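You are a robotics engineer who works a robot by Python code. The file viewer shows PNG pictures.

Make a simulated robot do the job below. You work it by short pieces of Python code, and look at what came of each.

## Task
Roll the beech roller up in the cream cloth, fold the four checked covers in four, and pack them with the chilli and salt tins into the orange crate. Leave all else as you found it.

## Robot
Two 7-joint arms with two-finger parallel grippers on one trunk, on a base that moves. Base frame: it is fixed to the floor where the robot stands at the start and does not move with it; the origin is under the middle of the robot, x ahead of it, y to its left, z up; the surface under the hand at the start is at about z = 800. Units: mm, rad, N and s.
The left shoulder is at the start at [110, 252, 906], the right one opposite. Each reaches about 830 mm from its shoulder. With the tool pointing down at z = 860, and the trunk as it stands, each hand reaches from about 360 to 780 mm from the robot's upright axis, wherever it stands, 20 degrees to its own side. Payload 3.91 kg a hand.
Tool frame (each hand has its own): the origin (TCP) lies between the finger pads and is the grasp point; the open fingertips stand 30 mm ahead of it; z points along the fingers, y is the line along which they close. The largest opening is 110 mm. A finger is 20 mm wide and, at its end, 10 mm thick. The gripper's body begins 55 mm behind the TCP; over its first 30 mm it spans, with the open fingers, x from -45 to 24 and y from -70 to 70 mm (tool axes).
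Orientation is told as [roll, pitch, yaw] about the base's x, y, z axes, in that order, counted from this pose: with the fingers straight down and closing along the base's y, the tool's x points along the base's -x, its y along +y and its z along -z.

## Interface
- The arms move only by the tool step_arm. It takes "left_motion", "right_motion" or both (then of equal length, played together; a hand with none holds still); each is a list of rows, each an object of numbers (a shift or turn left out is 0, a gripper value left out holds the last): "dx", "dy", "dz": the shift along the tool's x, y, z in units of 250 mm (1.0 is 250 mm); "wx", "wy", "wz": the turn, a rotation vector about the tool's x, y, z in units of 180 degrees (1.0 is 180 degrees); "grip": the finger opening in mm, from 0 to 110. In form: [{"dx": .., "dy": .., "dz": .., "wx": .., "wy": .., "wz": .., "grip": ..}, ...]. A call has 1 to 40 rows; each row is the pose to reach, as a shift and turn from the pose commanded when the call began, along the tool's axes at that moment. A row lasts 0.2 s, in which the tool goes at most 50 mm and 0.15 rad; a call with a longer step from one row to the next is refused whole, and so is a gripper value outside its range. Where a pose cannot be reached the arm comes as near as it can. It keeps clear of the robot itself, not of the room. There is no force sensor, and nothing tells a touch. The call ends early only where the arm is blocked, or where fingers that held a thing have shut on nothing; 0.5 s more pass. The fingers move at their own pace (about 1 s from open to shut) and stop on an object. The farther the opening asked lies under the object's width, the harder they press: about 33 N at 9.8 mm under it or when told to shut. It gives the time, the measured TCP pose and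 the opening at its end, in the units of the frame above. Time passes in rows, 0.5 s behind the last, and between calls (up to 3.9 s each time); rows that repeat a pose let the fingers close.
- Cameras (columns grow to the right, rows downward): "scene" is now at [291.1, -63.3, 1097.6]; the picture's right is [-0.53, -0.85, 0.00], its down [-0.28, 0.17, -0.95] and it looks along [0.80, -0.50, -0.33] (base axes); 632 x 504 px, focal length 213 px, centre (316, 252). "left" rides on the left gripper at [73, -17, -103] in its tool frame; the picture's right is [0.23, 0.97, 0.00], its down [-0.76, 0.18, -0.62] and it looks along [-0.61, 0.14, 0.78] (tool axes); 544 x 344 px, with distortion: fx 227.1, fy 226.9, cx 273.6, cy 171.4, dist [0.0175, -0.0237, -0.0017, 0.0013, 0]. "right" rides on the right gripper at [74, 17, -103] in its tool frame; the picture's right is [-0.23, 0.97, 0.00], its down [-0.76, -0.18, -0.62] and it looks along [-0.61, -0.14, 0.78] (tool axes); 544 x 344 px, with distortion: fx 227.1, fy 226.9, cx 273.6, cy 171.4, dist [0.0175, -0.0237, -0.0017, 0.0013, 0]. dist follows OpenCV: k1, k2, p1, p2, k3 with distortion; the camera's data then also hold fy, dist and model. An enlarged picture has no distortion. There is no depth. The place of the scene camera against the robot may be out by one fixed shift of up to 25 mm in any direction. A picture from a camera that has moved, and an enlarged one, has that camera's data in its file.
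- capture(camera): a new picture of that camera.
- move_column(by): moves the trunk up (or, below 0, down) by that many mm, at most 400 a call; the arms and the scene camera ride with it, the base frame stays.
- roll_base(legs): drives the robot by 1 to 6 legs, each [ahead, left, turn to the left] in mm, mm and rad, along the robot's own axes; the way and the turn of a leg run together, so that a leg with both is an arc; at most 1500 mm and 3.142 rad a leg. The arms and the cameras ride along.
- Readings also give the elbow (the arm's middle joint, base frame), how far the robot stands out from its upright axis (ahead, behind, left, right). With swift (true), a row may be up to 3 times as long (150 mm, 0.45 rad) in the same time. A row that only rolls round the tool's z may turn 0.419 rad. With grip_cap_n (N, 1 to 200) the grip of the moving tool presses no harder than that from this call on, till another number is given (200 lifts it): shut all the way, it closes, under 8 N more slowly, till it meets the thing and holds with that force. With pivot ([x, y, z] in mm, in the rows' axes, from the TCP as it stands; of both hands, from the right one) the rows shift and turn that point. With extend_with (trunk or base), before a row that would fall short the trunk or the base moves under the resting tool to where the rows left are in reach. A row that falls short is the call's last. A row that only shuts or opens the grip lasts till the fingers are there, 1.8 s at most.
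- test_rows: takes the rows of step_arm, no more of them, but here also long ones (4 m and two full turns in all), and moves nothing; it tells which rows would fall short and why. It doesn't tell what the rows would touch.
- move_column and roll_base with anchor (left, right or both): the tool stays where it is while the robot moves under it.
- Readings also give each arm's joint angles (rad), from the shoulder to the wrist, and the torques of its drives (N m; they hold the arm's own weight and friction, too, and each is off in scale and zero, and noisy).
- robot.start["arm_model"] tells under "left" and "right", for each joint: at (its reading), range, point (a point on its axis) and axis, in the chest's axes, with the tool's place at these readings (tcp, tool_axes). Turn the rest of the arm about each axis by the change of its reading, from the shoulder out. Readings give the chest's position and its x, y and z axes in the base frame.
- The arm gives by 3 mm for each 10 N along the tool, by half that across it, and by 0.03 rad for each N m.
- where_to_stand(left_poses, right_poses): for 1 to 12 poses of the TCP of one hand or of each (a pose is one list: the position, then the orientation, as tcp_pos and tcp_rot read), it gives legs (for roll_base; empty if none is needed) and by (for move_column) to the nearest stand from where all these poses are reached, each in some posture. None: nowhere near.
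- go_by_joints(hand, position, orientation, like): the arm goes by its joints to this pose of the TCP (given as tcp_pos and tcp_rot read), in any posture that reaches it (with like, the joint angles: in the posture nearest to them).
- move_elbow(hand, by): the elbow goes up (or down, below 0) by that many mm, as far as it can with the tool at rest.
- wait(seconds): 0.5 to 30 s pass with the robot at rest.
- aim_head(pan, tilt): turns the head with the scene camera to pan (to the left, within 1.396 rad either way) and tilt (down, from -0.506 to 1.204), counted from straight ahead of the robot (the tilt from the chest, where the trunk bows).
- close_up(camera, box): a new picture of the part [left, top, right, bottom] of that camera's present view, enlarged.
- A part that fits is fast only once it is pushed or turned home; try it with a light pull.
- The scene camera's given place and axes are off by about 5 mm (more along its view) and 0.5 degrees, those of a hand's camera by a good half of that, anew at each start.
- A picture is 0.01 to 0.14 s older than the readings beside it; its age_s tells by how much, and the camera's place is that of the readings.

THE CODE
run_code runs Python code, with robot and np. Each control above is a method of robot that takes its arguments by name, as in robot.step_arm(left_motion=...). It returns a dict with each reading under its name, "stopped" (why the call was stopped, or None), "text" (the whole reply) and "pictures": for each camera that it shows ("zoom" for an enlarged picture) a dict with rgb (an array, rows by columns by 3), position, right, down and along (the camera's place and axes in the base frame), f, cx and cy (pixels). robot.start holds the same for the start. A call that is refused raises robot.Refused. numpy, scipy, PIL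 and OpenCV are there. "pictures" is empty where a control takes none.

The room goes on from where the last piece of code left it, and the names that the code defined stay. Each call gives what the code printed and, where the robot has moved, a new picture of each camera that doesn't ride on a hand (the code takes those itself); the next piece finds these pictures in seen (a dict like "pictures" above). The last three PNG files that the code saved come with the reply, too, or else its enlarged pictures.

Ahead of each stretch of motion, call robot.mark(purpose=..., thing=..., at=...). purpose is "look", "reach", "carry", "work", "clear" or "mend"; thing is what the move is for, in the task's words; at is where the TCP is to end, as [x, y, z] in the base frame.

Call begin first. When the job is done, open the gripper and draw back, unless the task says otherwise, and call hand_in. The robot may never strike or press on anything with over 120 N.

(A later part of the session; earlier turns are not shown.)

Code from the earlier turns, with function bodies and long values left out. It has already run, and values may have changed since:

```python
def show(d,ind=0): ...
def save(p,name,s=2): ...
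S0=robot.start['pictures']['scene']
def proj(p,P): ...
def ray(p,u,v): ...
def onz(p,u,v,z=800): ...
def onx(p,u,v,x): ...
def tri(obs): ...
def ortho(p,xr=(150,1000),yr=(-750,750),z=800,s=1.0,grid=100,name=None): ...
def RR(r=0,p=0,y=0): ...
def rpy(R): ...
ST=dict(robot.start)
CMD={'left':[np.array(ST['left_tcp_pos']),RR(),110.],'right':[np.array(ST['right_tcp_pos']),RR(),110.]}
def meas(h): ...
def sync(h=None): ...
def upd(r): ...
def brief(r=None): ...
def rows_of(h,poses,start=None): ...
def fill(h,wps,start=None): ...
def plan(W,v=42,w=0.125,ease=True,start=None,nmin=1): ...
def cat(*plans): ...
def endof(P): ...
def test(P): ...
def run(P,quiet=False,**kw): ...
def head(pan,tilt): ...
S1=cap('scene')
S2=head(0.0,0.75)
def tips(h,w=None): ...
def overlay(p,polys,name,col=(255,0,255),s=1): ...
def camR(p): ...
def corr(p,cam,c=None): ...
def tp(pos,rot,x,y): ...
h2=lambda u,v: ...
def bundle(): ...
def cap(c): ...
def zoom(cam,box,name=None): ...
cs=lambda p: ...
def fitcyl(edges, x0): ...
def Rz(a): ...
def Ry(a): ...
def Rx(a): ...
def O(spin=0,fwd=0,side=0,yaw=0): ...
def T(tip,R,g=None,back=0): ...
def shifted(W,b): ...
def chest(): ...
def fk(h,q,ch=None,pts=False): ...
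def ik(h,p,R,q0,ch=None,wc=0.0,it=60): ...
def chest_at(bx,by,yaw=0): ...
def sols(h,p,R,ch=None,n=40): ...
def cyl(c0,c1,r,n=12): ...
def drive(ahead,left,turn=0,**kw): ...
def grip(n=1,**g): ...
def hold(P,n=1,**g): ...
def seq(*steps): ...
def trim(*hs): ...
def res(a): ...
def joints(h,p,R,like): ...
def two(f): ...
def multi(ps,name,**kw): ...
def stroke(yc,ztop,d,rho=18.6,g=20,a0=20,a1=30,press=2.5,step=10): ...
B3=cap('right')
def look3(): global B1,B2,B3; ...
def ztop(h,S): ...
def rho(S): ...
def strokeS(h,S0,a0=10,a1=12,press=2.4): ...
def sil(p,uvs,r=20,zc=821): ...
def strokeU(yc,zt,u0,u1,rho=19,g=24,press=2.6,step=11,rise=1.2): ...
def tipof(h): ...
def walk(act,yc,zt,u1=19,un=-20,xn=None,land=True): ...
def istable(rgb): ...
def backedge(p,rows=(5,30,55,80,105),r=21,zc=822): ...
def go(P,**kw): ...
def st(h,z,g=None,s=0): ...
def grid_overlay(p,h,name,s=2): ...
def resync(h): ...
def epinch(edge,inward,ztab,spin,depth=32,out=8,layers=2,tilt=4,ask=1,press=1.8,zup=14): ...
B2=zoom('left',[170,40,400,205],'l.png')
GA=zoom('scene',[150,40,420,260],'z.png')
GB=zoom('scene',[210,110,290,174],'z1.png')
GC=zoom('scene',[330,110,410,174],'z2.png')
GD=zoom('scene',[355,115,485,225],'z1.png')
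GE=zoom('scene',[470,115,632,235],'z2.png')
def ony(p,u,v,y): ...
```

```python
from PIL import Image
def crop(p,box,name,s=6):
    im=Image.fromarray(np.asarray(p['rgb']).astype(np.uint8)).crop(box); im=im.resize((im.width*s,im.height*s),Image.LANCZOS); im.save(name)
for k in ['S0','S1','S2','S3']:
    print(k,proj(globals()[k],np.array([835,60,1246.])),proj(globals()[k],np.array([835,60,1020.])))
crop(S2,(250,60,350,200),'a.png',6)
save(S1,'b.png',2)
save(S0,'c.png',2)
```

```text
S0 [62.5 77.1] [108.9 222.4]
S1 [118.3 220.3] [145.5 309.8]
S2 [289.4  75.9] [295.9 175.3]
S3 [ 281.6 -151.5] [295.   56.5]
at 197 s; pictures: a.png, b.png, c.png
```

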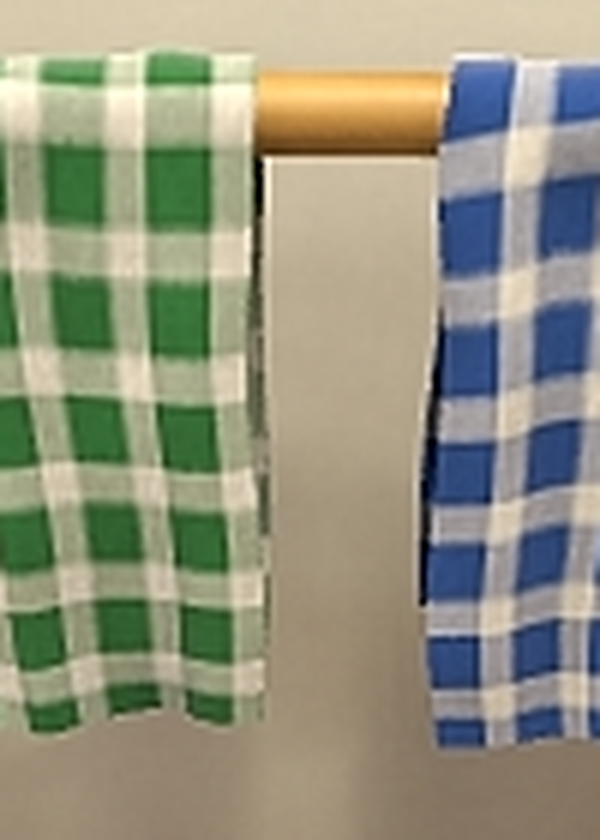

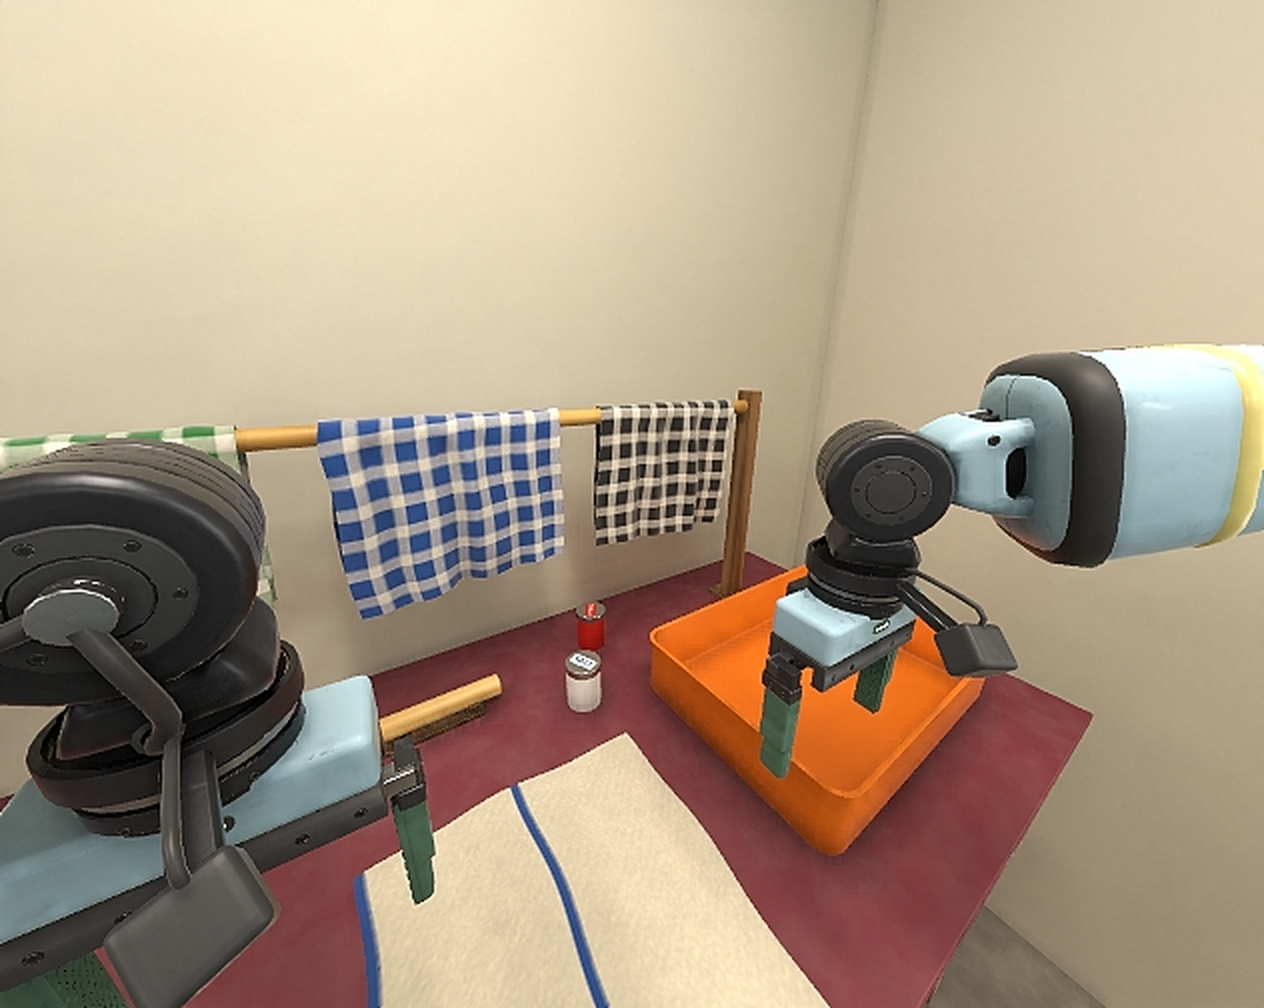

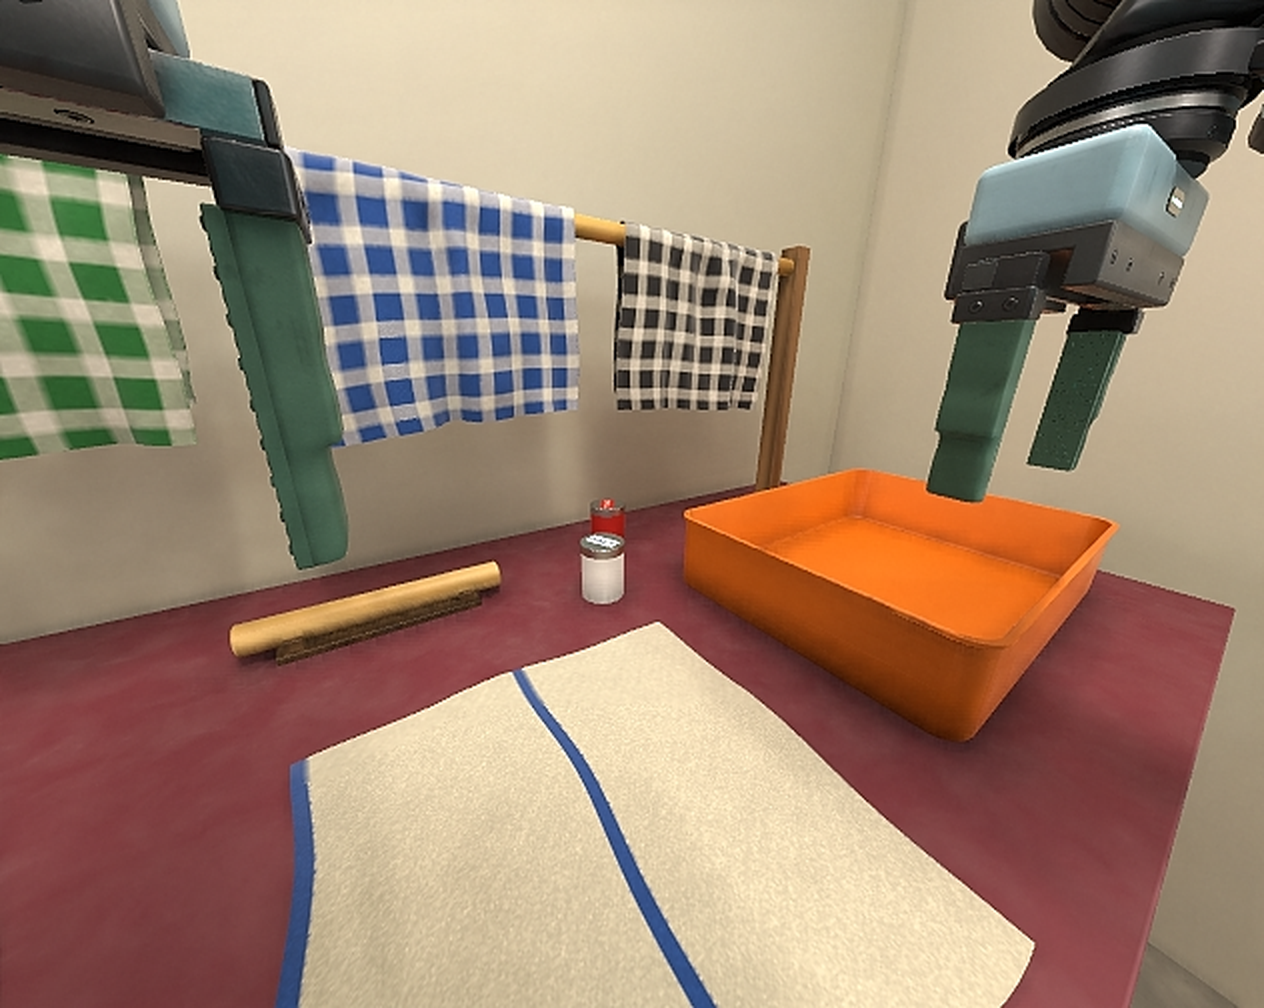

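```python
crop(S0,(50,80,130,240),'a.png',6)
print('green rear S2',onx(S2,250+268/6,60+600/6,833).round(0),'front',onx(S2,250+264/6,60+720/6,808).round(0))
print('blue rear S2',onx(S2,250+422/6,60+605/6,835).round(0),'front',onx(S2,250+435/6,60+748/6,810).round(0))
print('green rear S0',onx(S0,*h2(192,407),833).round(0),'front',onx(S0,*h2(196,444),808).round(0))
```

```text
green rear S2 [ 833.   61. 1065.] front [ 808.   64. 1018.]
blue rear S2 [ 835.  -11. 1062.] front [ 810.  -18. 1003.]
green rear S0 [ 833.   69. 1056.] front [ 808.   68. 1026.]
at 197 s; pictures: a.png
```

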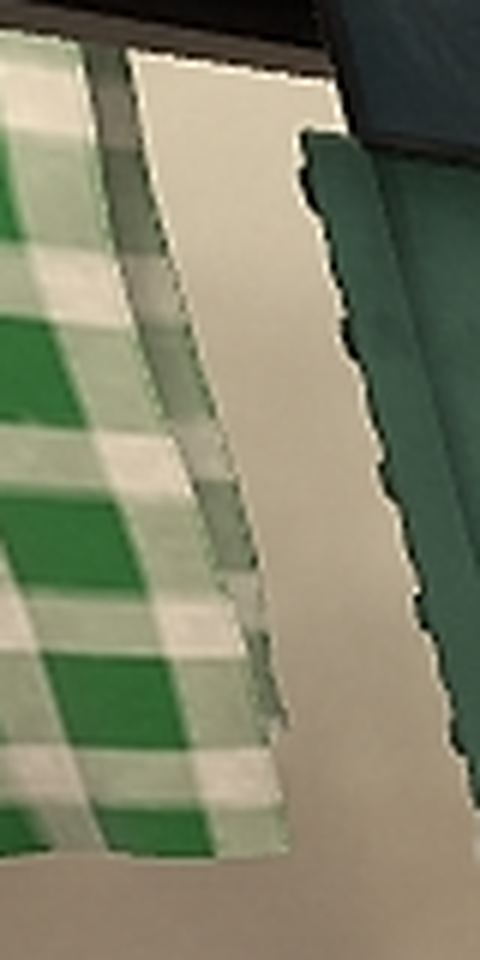

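```python
xr=lambda y: 823-0.022*y
ZR=1246.
def railtip(y,th,d,x=None,z=None):
    a=np.array([np.sin(np.radians(th)),0,-np.cos(np.radians(th))])
    return np.array([xr(y) if x is None else x,y,ZR if z is None else z])+a*d
th=80
W={'left':[T([660,420,1170],O(90,45),55),T(railtip(335,th,-70),O(90,th),50)],
   'right':[T([650,-40,1165],O(68,45),45),T(railtip(72,th,-70),O(90,th),50)]}
P=plan(W)
print(type(P), {h:len(P[h]) for h in P})
print(test(P))
def chain(h,poses,q0=None,ch=None):
    q=np.array(ST[h+'_joint angles']) if q0 is None else q0
    out=[]
    for p in poses:
        r=ik(h,p[0],p[1],q,ch); out.append(r); q=r[0]
    return out
r=chain('left',P['left'][::2]+[P['left'][-1]])
print(r[-1])
print(ST['arm_model']['left'] if 0 else [ (j['range']) for j in robot.start['arm_model']['left']['joints']] if 'joints' in robot.start['arm_model']['left'] else robot.start['arm_model']['left'].keys())
```

```text
<class 'dict'> {'left': 15, 'right': 15}
15 rows: every row is in reach
{'stopped': None, 'text': 'every row is in reach', 'every row is in reach': '', 'pictures': {}}
(array([ 1.8,  0.7, -1.5,  1.9, -2.8,  1.2, -0.2]), np.float64(1.4823488979371833), array([ 394.1,  610. , 1261.6]))
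dict_keys(['at', 'range', 'point', 'axis', 'slides', 'tcp', 'tool_axes'])
at 197 s; pictures: scene
```

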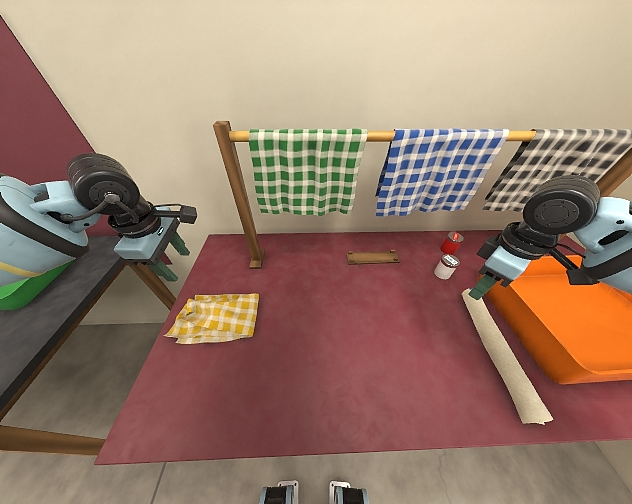

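```python
print(robot.start['arm_model']['left']['range'])
def both(yl,yr,pts):
    return {'left':[T([x,yl,z],O(90,t),None) for x,z,t in pts],'right':[T([x,yr,z],O(90,t),None) for x,z,t in pts]}
W2=both(335,72,[(817,1246,80),(740,1250,75),(600,1200,50)])
W3=both(320,57,[(625,1020,40),(395,812,40)])
PP=seq((W,dict(v=120,w=0.35)),(W2,dict(v=80,w=0.3)),(W3,dict(v=80,w=0.3)))
print(len(PP['left']))
r=test(PP); print(r['text'])
```

```text
[[-1.15192, 2.96706], [-0.40143, 2.56563], [-2.56563, 2.56563], [0.03491, 2.51327], [-2.86234, 2.86234], [-2.00713, 2.00713], [-3.00197, 3.00197]]
37
37 rows: left hand would fall short: row 36, 37 (row 36: joint 3, 5 at its end (1 is at the shoulder); short by 12.0 mm and 0.0 rad; another posture of the arm reaches the last pose; with extend_with the robot looks for a place from which the rows are in reach)
left hand would fall short: row 36, 37 (row 36: joint 3, 5 at its end (1 is at the shoulder); short by 12.0 mm and 0.0 rad; another posture of the arm reaches the last pose; with extend_with the robot looks for a place from which the rows are in reach)
at 197 s; pictures: scene
```

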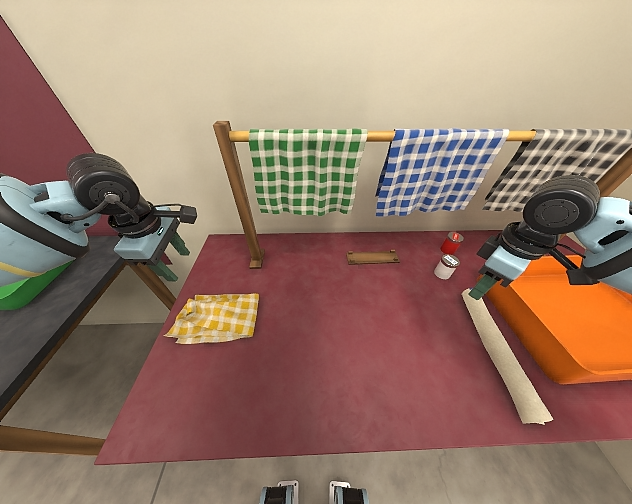

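```python
import io,contextlib
def qtest(P):
    with contextlib.redirect_stdout(io.StringIO()):
        r=test(P)
    return r['text'][:330]
for xe,t in [(395,30),(410,35),(420,40),(440,45)]:
    W3=both(320,57,[(xe+230,1020,t),(xe,812,t)])
    PP=seq((W,dict(v=120,w=0.35)),(W2,dict(v=80,w=0.3)),(W3,dict(v=80,w=0.3)))
    print(xe,t,qtest(PP))
print(chest(), chest_at(100,200))
```

```text
395 30 every row is in reach
410 35 every row is in reach
420 40 left hand would fall short: row 37 (row 37: joint 3, 5 at its end (1 is at the shoulder); short by 22.0 mm and 0.0 rad; another posture of the arm reaches the last pose; with extend_with the robot looks for a place from which the rows are in reach)
440 45 left hand would fall short: row 37, 38 (row 37: joint 3, 5 at its end (1 is at the shoulder); short by 48.0 mm and 0.0 rad; another posture of the arm reaches the last pose; with extend_with the robot looks for a place from which the rows are in reach)
(array([  89.4,  181.1, 1248.7]), array([[ 1. ,  0. ,  0.2],
       [-0. ,  1. , -0. ],
       [-0.2,  0. ,  1. ]])) (array([  95.6,  199.5, 1248.7]), array([[ 1. ,  0. ,  0.2],
       [-0. ,  1. , -0. ],
       [-0.2,  0. ,  1. ]]))
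at 197 s; pictures: scene
```

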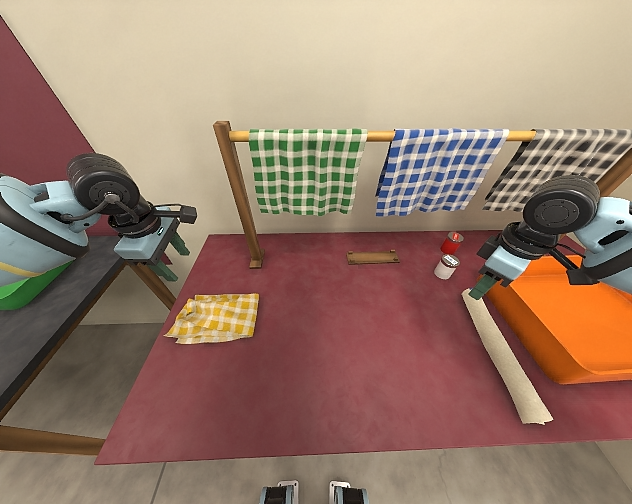

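```python
robot.mark(purpose='reach',thing='green checked cover',at=[787,335,1251])
r=go(plan(W))
look3()
overlay(B2,[[[xr(y),y,ZR+11.4] for y in (400,200)],[[xr(y),y,ZR-11.4] for y in (400,200)]],'l.png',s=2)
overlay(B3,[[[xr(y),y,ZR+11.4] for y in (250,-100)],[[xr(y),y,ZR-11.4] for y in (250,-100)]],'r.png',s=2)
print(tipof('left'),tipof('right'))
```

```text
15 rows: every row is in reach
TEXT ["left joints allow a turn about the tool's z of: [3.665, -3.142]", "right joints allow a turn about the tool's z of: [3.84, -3.665]"]
left [ 716.3  334.9 1267.6] [-80.1   0.   90.1] w 50.8 err [-0.8 -0.1  4.2] 0.003 q [1.763, 0.649, -1.398, 1.854, -2.859, 1.257, -0.232] el [396.2, 608.0, 1249.0]
right [ 721.9   72.3 1267.3] [-80.    0.3  89.9] w 49.8 err [-1.   0.3  3.9] 0.005 q [1.744, 0.492, -1.377, 1.759, 0.25, -1.302, -0.25] el [413.1, -205.0, 1243.9]
t 200.9 base [93.8, 181.6, -0.005] chest [89.2, 181.0, 1248.9] [0.9808, -0.0086, -0.1949] trunk [-497.0, 17.0] head [0.002, 0.782]
[ 746.7  335.  1258.2] [ 752.5   72.  1258.2]
at 201 s; pictures: scene, l.png, r.png
```

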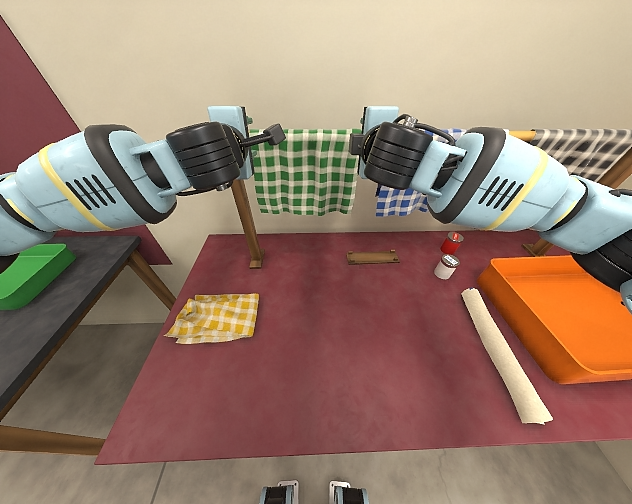

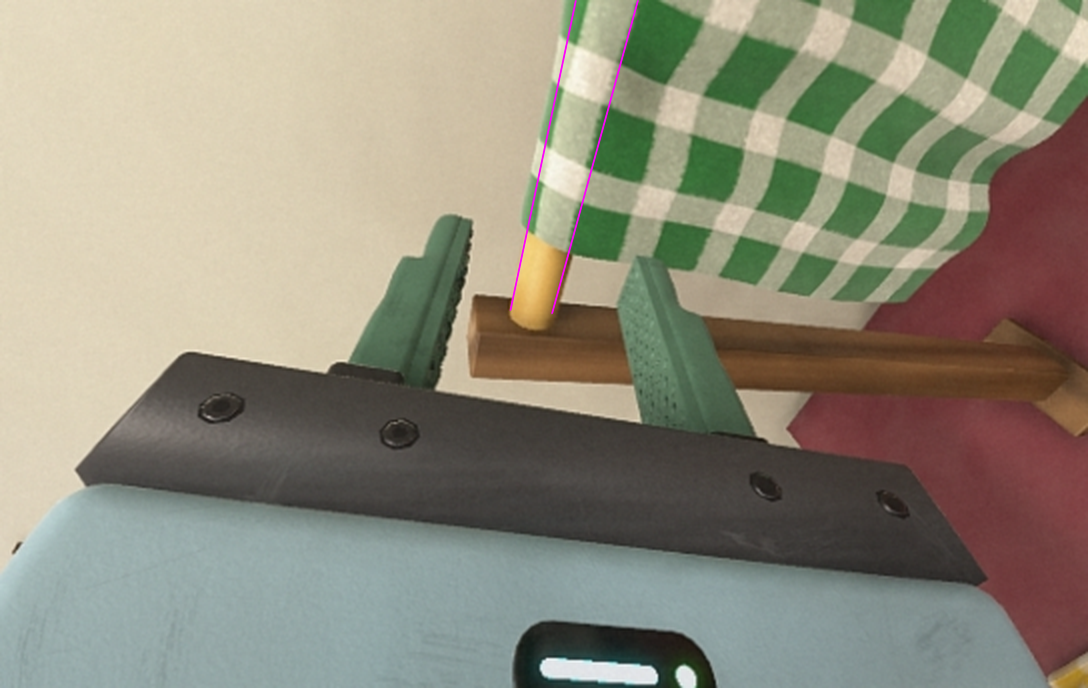

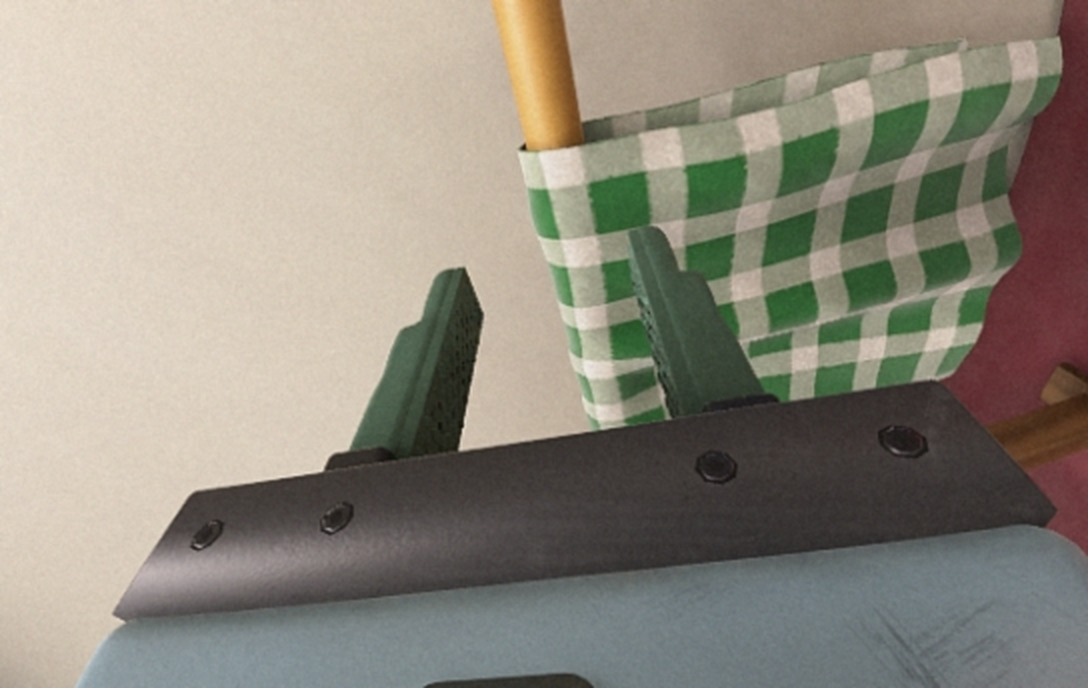

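```python
print(tri([(GC,237,249),(B3,*h2(590,180))]))
print(tri([(GC,222,330),(B3,*h2(648,174))]))
print(tri([(GC,165,249),(B3,*h2(597,233))]))
print(tri([(GB,308,237),(B2,*h2(571,252))]))
print(tri([(GB,383,235),(B2,*h2(583,203))]))
print(tri([(GB,318,323),(B2,*h2(622,260))]))
def sil(p,pts):
    # line in x-z plane (rail sheared straight) for each silhouette pixel
    o=np.array(p['position'],float); out=[]
    for u,v in pts:
        d=ray(p,u,v); d=d[1] if isinstance(d,tuple) else d
        o2=np.array([o[0]+0.022*o[1],o[2]]); d2=np.array([d[0]+0.022*d[1],d[2]]); d2/=np.linalg.norm(d2)
        out.append((o2,d2))
    return out
def railz(p,top,bot,x0=823):
    a=sil(p,top); b=sil(p,bot)
    an=np.mean([np.arctan2(d[1],d[0]) for o,d in a]); bn=np.mean([np.arctan2(d[1],d[0]) for o,d in b]); o=a[0][0]
    m=(an+bn)/2; D=(x0-o[0])/np.cos(m)
    return dict(z=round(o[1]+D*np.sin(m),1),r=round(D*np.sin((an-bn)/2),2),D=round(D),ang=round(np.degrees(m),1))
print('R',railz(B3,[h2(495,2),h2(526,146)],[h2(562,2),h2(583,138)]))
print('L',railz(B2,[h2(510,313),h2(527,237)],[h2(557,318),h2(571,256)]))
print('S',railz(GC,[(350,164),(480,164)],[(350,249),(480,249)]),railz(GB,[(200,164),(280,164)],[(200,251),(280,251)]))
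```

```text
(array([ 817.4,   72.4, 1232. ]), [0.8, 0.8])
(array([ 810.8,   74.7, 1208.7]), [1.2, 1.2])
(array([ 814.4,   96.1, 1233.1]), [0.5, 0.5])
(array([ 770. ,  339.9, 1248.9]), [0.3, 0.3])
(array([ 751.2,  313.2, 1255.7]), [0.8, 0.8])
(array([ 780.7,  345.7, 1221.6]), [1.2, 1.2])
R {'z': np.float64(1241.9), 'r': np.float64(11.77), 'D': 203, 'ang': np.float64(-7.6)}
L {'z': np.float64(1244.4), 'r': np.float64(11.94), 'D': 204, 'ang': np.float64(-16.4)}
S {'z': np.float64(1244.1), 'r': np.float64(11.95), 'D': 607, 'ang': np.float64(-15.8)} {'z': np.float64(1243.3), 'r': np.float64(12.08), 'D': 607, 'ang': np.float64(-15.9)}
at 201 s; pictures: none, as the robot has not moved
```

```python
trim('left','right')
RL=np.array([824-0.022*335,335,1244.3]); RR=np.array([826.5-0.022*72,72,1241.5])
a=np.array([np.sin(np.radians(th)),0,-np.cos(np.radians(th))])
Wn={'left':[T(RL-25*a,O(90,th),48),T(RL+4*a,O(90,th),44)],'right':[T(RR-25*a,O(90,th),48),T(RR+4*a,O(90,th),44)]}
r=go(plan(Wn,v=[25,14]))
look3()
print(tipof('left'),tipof('right'),meas('left')[0],CMD['left'][0])
```

```text
6 rows: every row is in reach
TEXT ["left joints allow a turn about the tool's z of: [3.665, -3.142]", "right joints allow a turn about the tool's z of: [3.84, -3.665]"]
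Traceback (most recent call last):
  File "code71", line 5, in go
    return run(P,**kw)
  File "code6", line 89, in run
    if not quiet: brief(r)
                  ~~~~~^^^
  File "code6", line 23, in brief
    p,R=meas(h)
        ~~~~^^^
  File "code6", line 10, in meas
    def meas(h): return np.array(ST[h+'_tcp_pos']),RR(*ST[h+'_tcp_rot'])
                                                   ~~^^^^^^^^^^^^^^^^^^^
TypeError: 'numpy.ndarray' object is not callable
at 203 s; pictures: scene
```

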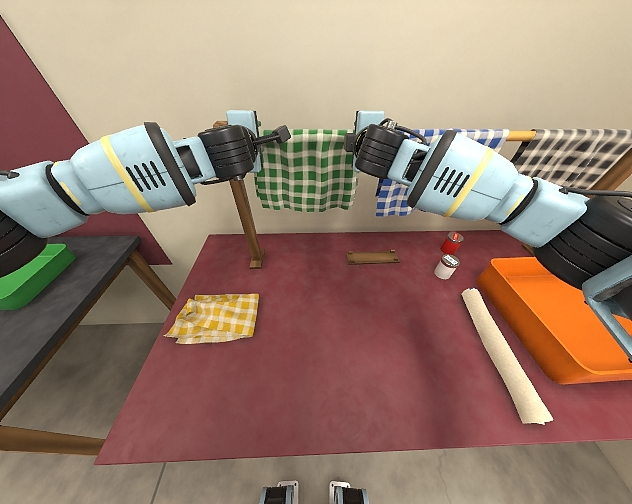

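```python
from scipy.spatial.transform import Rotation as Rot_
pRL,pRR=RL,RR
def RR(r,p,y): return Rot_.from_euler('xyz',[r,p,y]).as_matrix()@np.diag([-1.,1,-1])
print(meas('left')[1].round(3)); print(CMD['left'][1].round(3))
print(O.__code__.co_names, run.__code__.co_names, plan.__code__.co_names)
look3()
print(tipof('left'),tipof('right'),meas('left')[0]-CMD['left'][0],meas('right')[0]-CMD['right'][0],ST['time'],ST['left_gripper_width'],ST['right_gripper_width'])
```

```text
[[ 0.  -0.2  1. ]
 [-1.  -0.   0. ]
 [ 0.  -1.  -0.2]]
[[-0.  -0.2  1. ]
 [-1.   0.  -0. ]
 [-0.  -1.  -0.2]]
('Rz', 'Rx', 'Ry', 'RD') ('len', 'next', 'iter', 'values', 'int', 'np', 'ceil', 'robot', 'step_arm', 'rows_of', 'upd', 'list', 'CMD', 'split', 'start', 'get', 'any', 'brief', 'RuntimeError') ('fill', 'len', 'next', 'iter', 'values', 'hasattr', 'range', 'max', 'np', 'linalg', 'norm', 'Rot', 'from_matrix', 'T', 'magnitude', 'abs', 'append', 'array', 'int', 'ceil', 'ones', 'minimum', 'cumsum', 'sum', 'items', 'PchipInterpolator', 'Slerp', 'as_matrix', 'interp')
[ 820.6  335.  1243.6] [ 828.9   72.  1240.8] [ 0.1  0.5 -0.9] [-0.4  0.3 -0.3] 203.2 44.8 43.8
at 204 s; pictures: l.png, r.png
```

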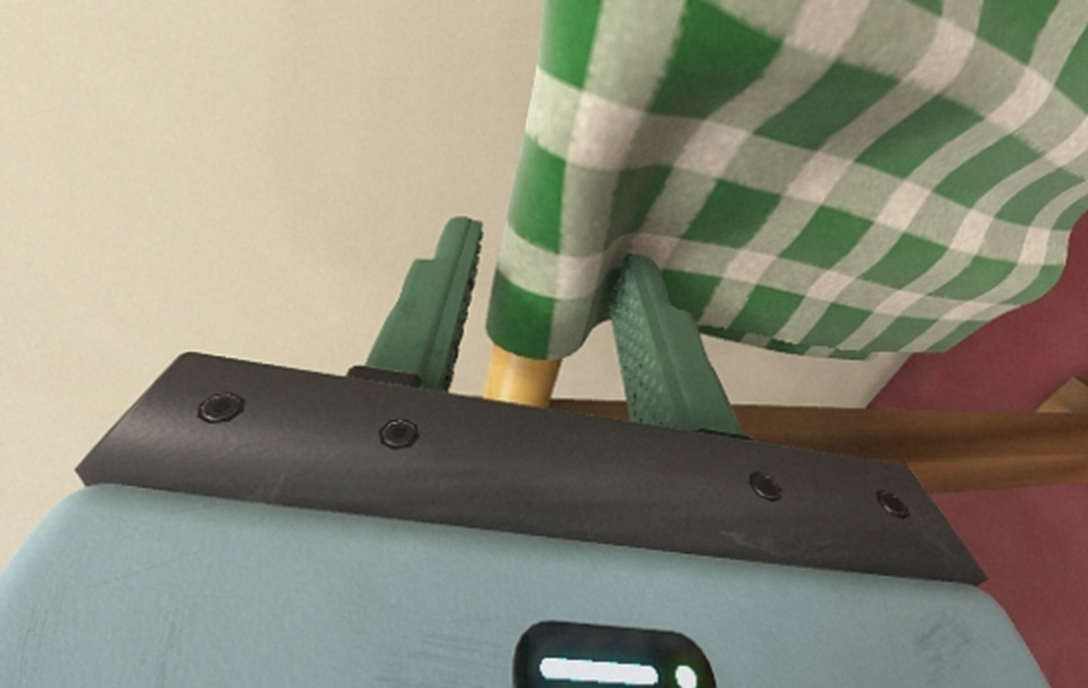

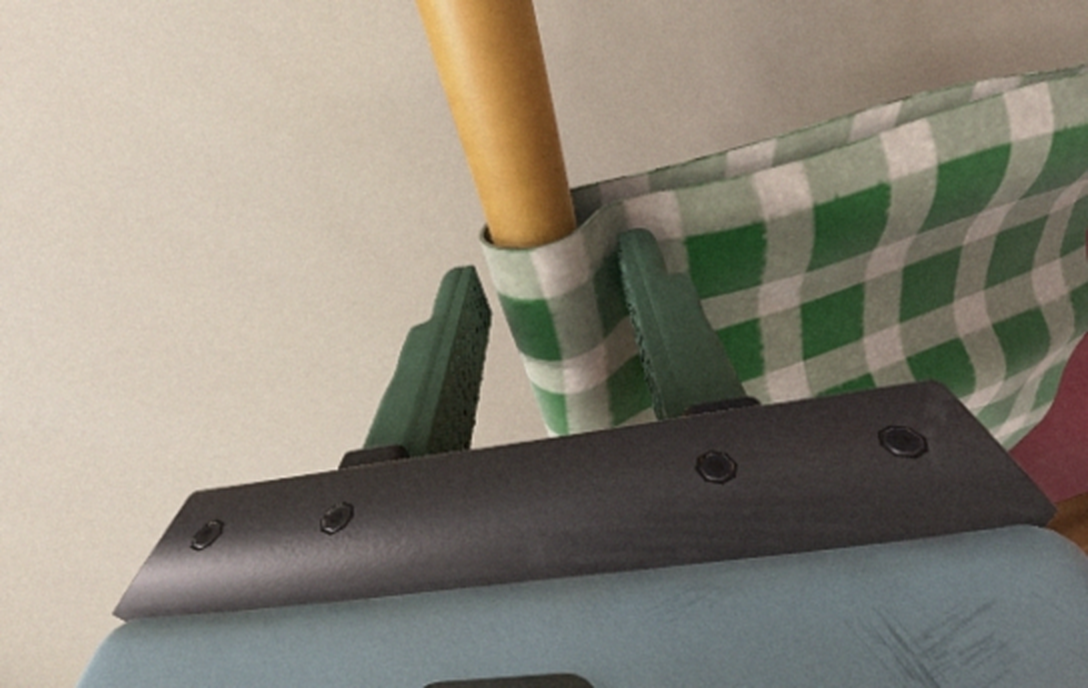

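```python
def railpos(p,top,bot,r=12.):
    a=sil(p,top); b=sil(p,bot)
    an=np.mean([np.arctan2(d[1],d[0]) for o,d in a]); bn=np.mean([np.arctan2(d[1],d[0]) for o,d in b]); o=a[0][0]
    m=(an+bn)/2; D=r/np.sin((an-bn)/2)
    return (o+D*np.array([np.cos(m),np.sin(m)])).round(1)
print('R',railpos(B3,[h2(418,2),h2(489,232)],[h2(533,2),h2(576,225)]),railz(B3,[h2(418,2),h2(489,232)],[h2(533,2),h2(576,225)],826.5))
print('L',railpos(B2,[h2(492,349),h2(485,395)],[h2(560,362),h2(550,403)]),railz(B2,[h2(492,349),h2(485,395)],[h2(560,362),h2(550,403)],824))
for h,p in (('left',B2),('right',B3)):
    print(h,[ (np.array(proj(p,np.array(q)))*2).round(0) for q in np.array(tips(h)).reshape(-1,3)])
```

```text
R [ 822.1 1242.1] {'z': np.float64(1241.9), 'r': np.float64(12.43), 'D': 128, 'ang': np.float64(-2.4)}
L [ 820.1 1246. ] {'z': np.float64(1244.8), 'r': np.float64(12.4), 'D': 127, 'ang': np.float64(-17.0)}
left [array([477., 283.]), array([486., 227.]), array([452., 220.]), array([447., 277.]), array([608., 308.]), array([627., 256.]), array([657., 262.]), array([635., 313.])]
right [array([492., 307.]), array([473., 255.]), array([443., 262.]), array([464., 312.]), array([620., 281.]), array([611., 225.]), array([645., 217.]), array([651., 275.])]
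at 204 s; pictures: none, as the robot has not moved
```

```python
def along(d,g=None,hs=('left','right'),base=None):
    b=base or CMD
    return {h:[(b[h][0]+b[h][1][:,2]*x,b[h][1],g) for x in np.atleast_1d(d)] for h in hs}
S_before=cap('scene')
robot.mark(purpose='work',thing='green checked cover',at=[755,335,1255])
P={h:[(CMD[h][0].copy(),CMD[h][1],0.)]*2+[(CMD[h][0]+CMD[h][1][:,2]*x,CMD[h][1],0.) for x in (-2,-5,-8,-10)] for h in ('left','right')}
r=run(P,grip_cap_n=8)
look3()
```

```text
TEXT ["left joints allow a turn about the tool's z of: [3.665, -3.142]", "right joints allow a turn about the tool's z of: [3.665, -3.665]"]
left [ 784.3  335.8 1249.9] [-80.4   0.   90.1] w 26.4 err [ 3.1  0.8 -0.7] 0.007 q [1.815, 0.559, -1.529, 1.569, -2.868, 1.047, -0.176] el [411.1, 580.9, 1260.0]
right [ 792.    72.1 1247. ] [-80.3   0.4  90.2] w 26.4 err [ 2.5  0.1 -0.8] 0.010 q [1.717, 0.398, -1.389, 1.457, 0.213, -1.086, -0.278] el [424.1, -174.9, 1234.0]
t 207.2 base [93.8, 181.6, -0.005] chest [90.7, 181.1, 1248.8] [0.9804, -0.0086, -0.197] trunk [-497.0, 17.0] head [0.002, 0.782]
at 208 s; pictures: scene, l.png, r.png
```

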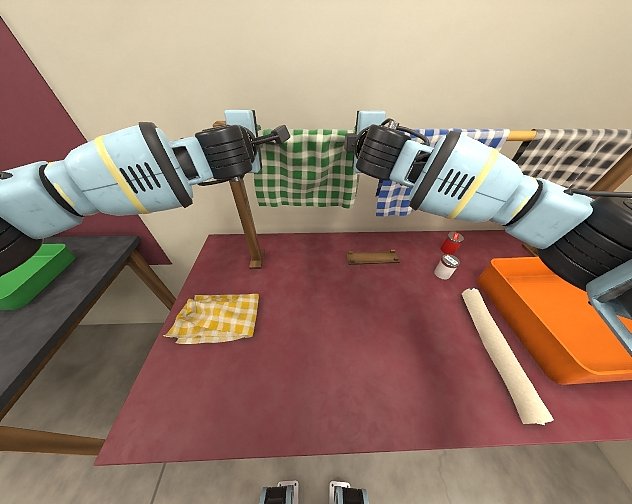

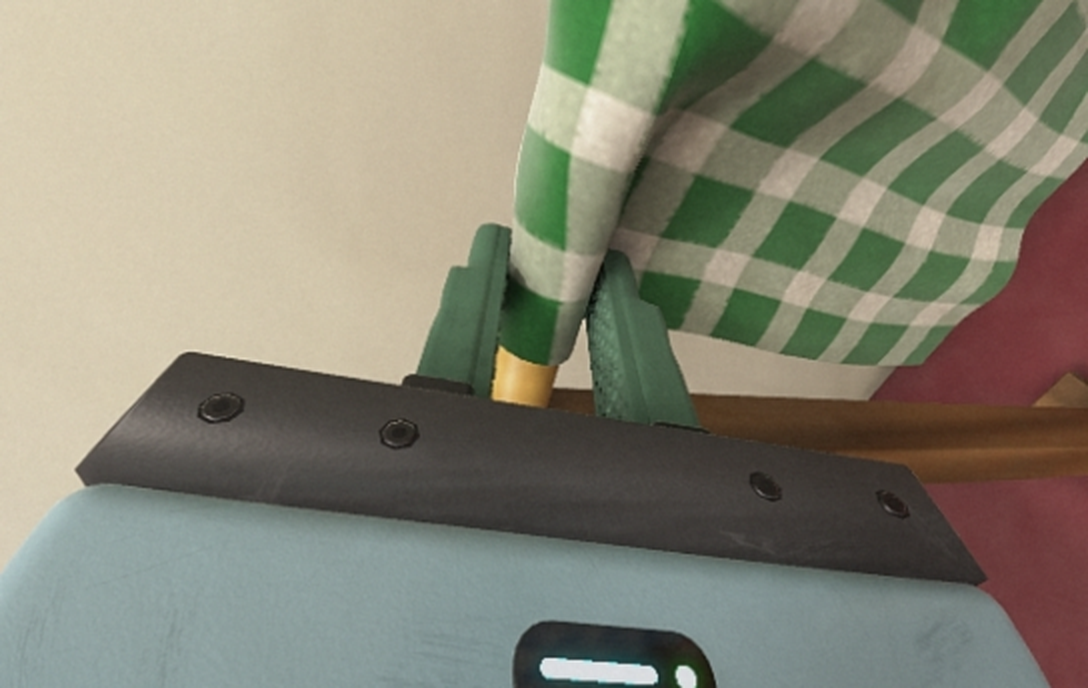

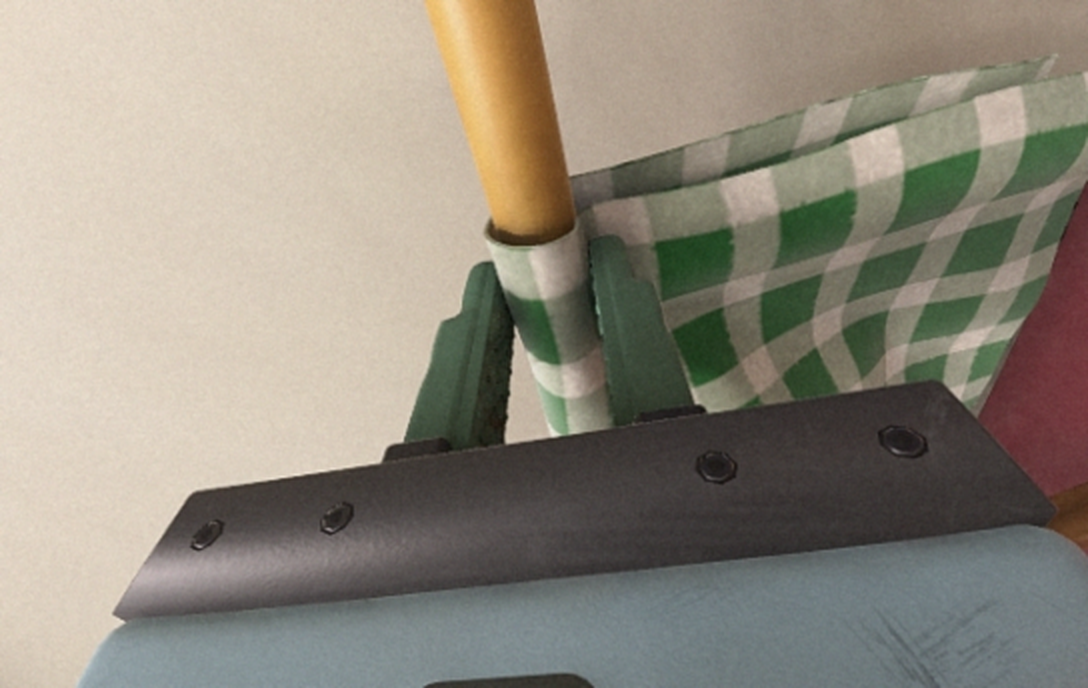

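```python
P={h:[(CMD[h][0]+CMD[h][1][:,2]*x,CMD[h][1],0.) for x in (-3,-6,-8.5,-11,-13,-15,-17,-19,-21,-23,-25)] for h in ('left','right')}
r=run(P)
look3()
```

```text
TEXT ["left joints allow a turn about the tool's z of: [3.665, -3.142]", "right joints allow a turn about the tool's z of: [3.665, -3.665]"]
left [ 757.2  336.2 1253.8] [-80.3  -0.1  90. ] w 3.2 err [ 0.6  1.2 -1.1] 0.006 q [1.82, 0.604, -1.52, 1.689, -2.864, 1.121, -0.169] el [403.1, 595.0, 1261.2]
right [ 764.7   73.  1251.7] [-80.4   0.   90.3] w 2.8 err [-0.1  1.  -0.4] 0.009 q [1.712, 0.438, -1.377, 1.581, 0.211, -1.164, -0.264] el [419.9, -189.0, 1233.1]
t 211.4 base [93.8, 181.6, -0.005] chest [89.7, 181.2, 1248.6] [0.9805, -0.0086, -0.1961] trunk [-497.0, 17.0] head [0.002, 0.782]
at 212 s; pictures: scene, l.png, r.png
```

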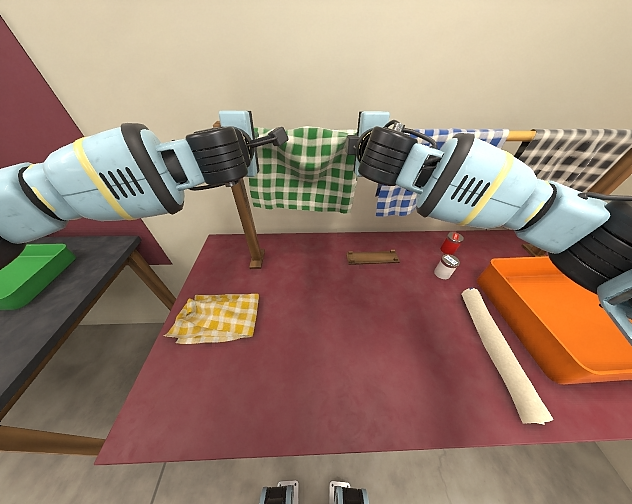

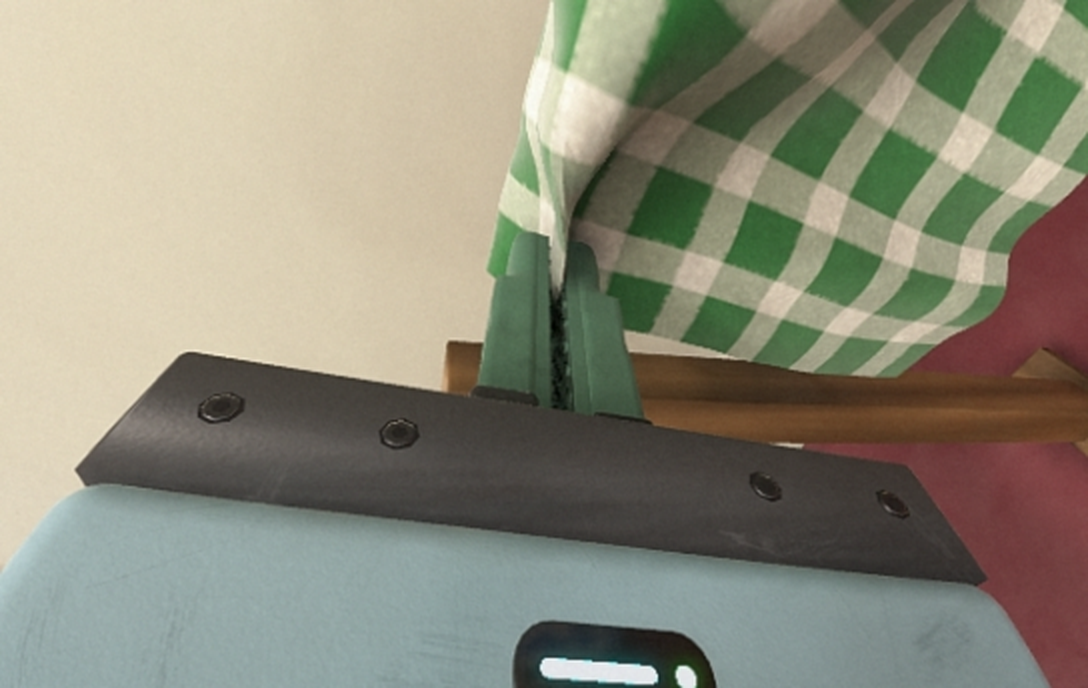

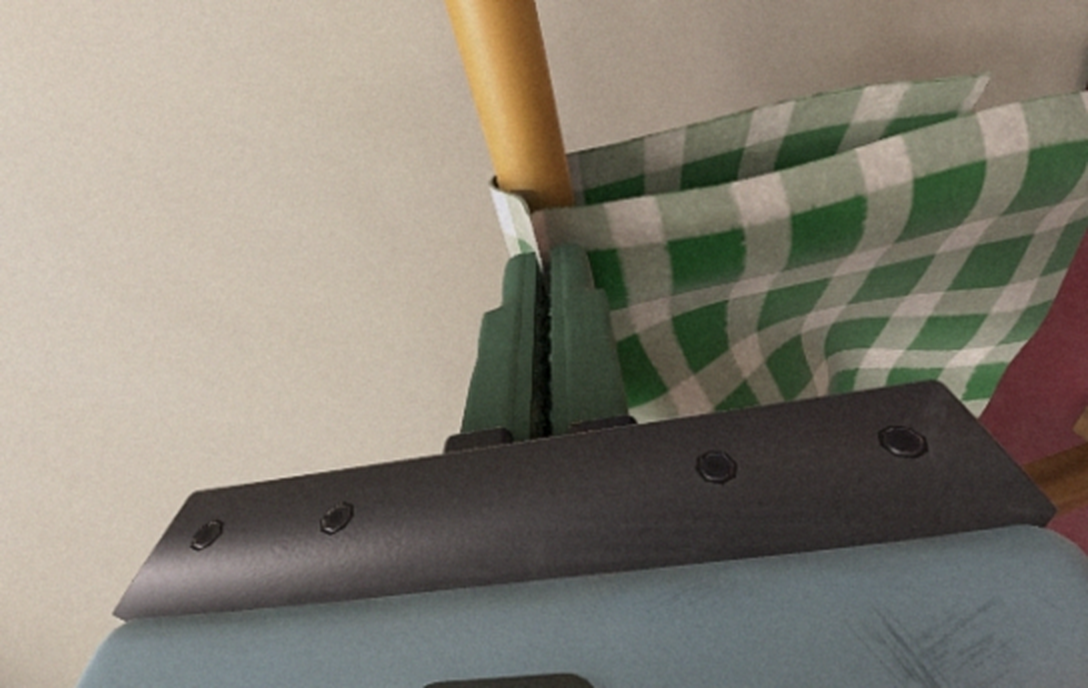

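```python
robot.mark(purpose='carry',thing='green checked cover',at=[590,325,1100])
Wp={'left':[T([735,334,1252],O(90,72)),T([600,331,1205],O(90,45)),T([612,322,1070],O(90,33))],
    'right':[T([741,71,1250],O(90,72)),T([602,66,1203],O(90,45)),T([614,56,1069],O(90,33))]}
r=go(plan(Wp,v=[25,32,32]),grip_cap_n=15)
look3()
GA=zoom('scene',[200,130,420,330],'z.png')
```

```text
12 rows: every row is in reach
TEXT ["left joints allow a turn about the tool's z of: [2.967, -3.84]", "right joints allow a turn about the tool's z of: [3.84, -2.967]"]
left [ 595.9  322.5 1094.4] [-33.4  -0.1  90.1] w 2.8 err [ 0.2  0.5 -0.8] 0.007 q [1.747, 0.67, -1.522, 2.004, -2.138, 1.482, -0.215] el [392.0, 613.9, 1241.0]
right [ 597.9   56.9 1093.2] [-33.1   0.3  90.3] w 2.6 err [ 0.2  0.9 -1. ] 0.008 q [1.573, 0.574, -1.316, 1.957, 0.911, -1.616, -0.305] el [396.9, -229.9, 1195.0]
t 215.0 base [93.8, 181.6, -0.005] chest [89.5, 181.4, 1248.6] [0.9806, -0.0086, -0.1956] trunk [-497.0, 17.0] head [0.002, 0.782]
at 216 s; pictures: scene, l.png, r.png, z.png
```

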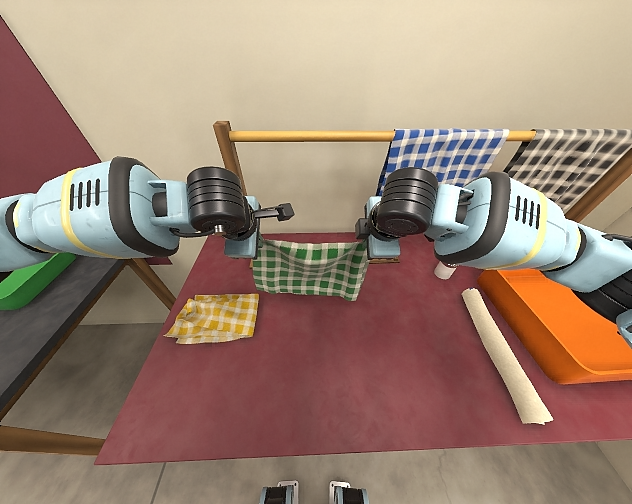

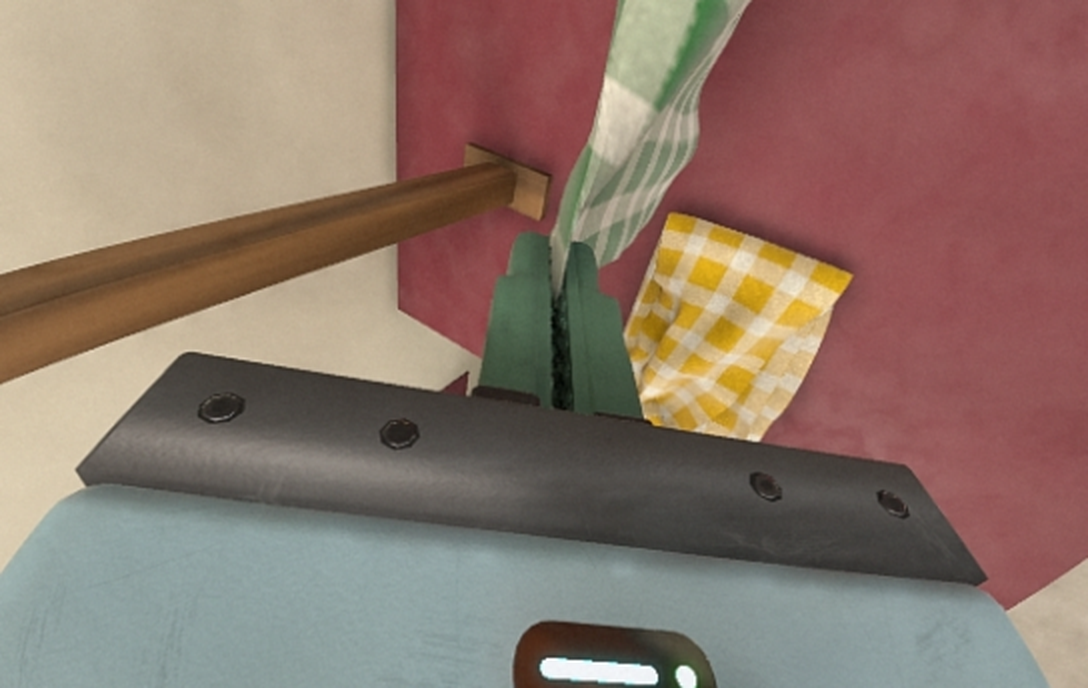

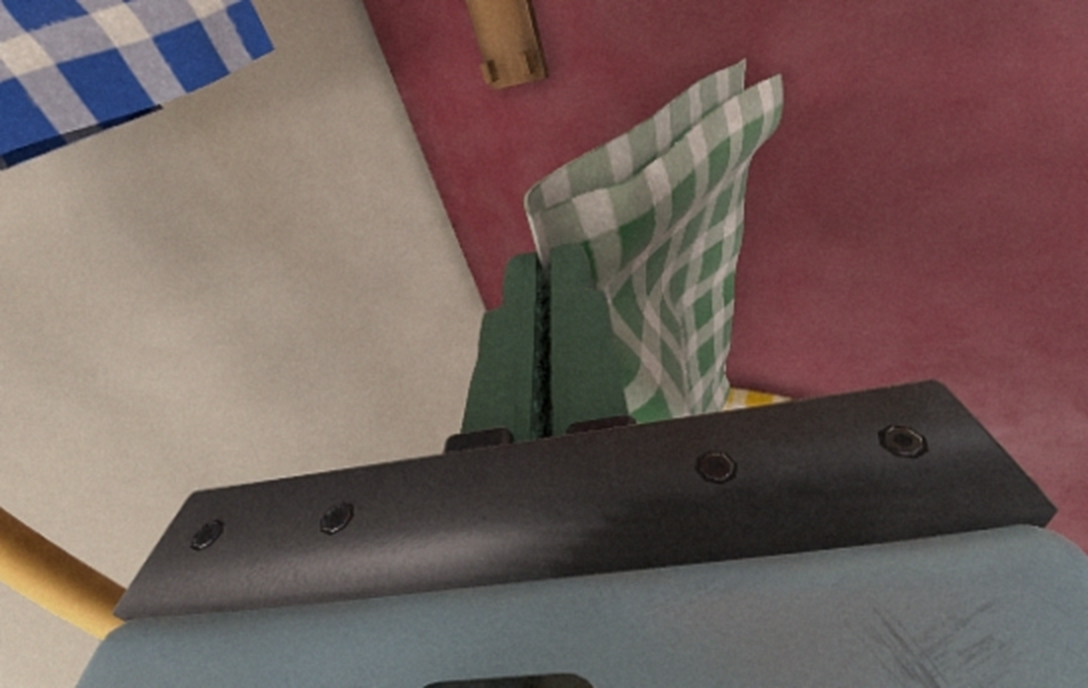

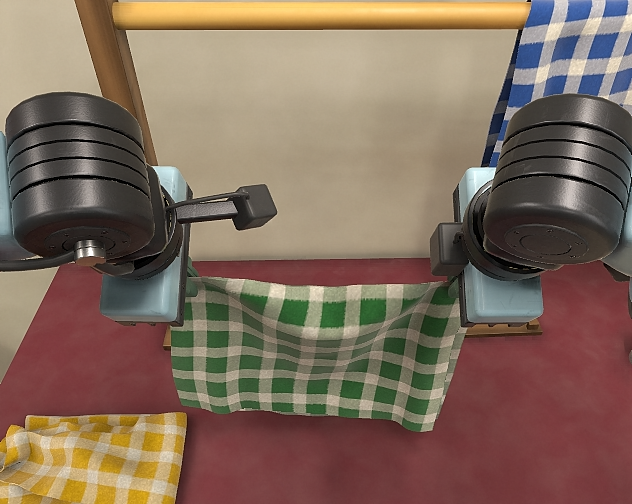

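```python
print(tri([(GA,432,431),(B3,*h2(781,75))]))
print(onx(GA,181,403,620),onx(GA,300,416,620),onx(GA,340,328,610),onx(GA,330,287,625))
print(tipof('left'),tipof('right'))
```

```text
(array([592.9,  58. , 849.5]), [1.3, 1.3])
[620.  364.1 868.5] [620.  220.  841.9] [ 610.   173.3 1013.4] [ 625.   183.8 1056. ]
[ 612.  322. 1070.] [ 614.   56. 1069.]
at 216 s; pictures: none, as the robot has not moved
```

```python
def lay_x(yl,yr,x0,x1,L,t=33,zt=802,sp=90):
    zs=zt+L
    pts=[(x0,zs+22),(x0-45,zs-4),(x0-0.5*(x0-x1),zs-0.32*L),(x1+50,zt+70),(x1,zt+13)]
    return {'left':[T([x,yl,z],O(sp,t)) for x,z in pts],'right':[T([x,yr,z-1],O(sp,t)) for x,z in pts]}
robot.mark(purpose='work',thing='green checked cover',at=[372,322,840])
Wl=lay_x(322.5,55,642,390,220)
Pl=plan(Wl,v=[22,22,26,26,20])
r=go(Pl)
look3()
```

```text
18 rows: every row is in reach
TEXT ["left joints allow a turn about the tool's z of: [3.84, -2.094]", "right joints allow a turn about the tool's z of: [3.665, -4.014]"]
left [374.9 322.1 838.4] [-33.3   0.1  90.1] w 2.8 err [ 1.2 -0.4 -1.8] 0.006 q [1.609, 0.349, -2.482, 2.309, -2.862, 1.464, 0.859] el [424.2, 526.8, 1171.1]
right [374.8  54.4 838.2] [-33.1  -0.1  90.4] w 2.6 err [ 1.1 -0.6 -1. ] 0.007 q [1.016, 0.642, -1.819, 2.283, 0.087, -1.599, 0.19] el [308.0, -249.0, 1045.1]
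t 220.6 base [93.8, 181.6, -0.005] chest [89.7, 181.1, 1248.5] [0.9805, -0.0086, -0.1962] trunk [-497.0, 17.0] head [0.002, 0.782]
at 221 s; pictures: scene, l.png, r.png
```

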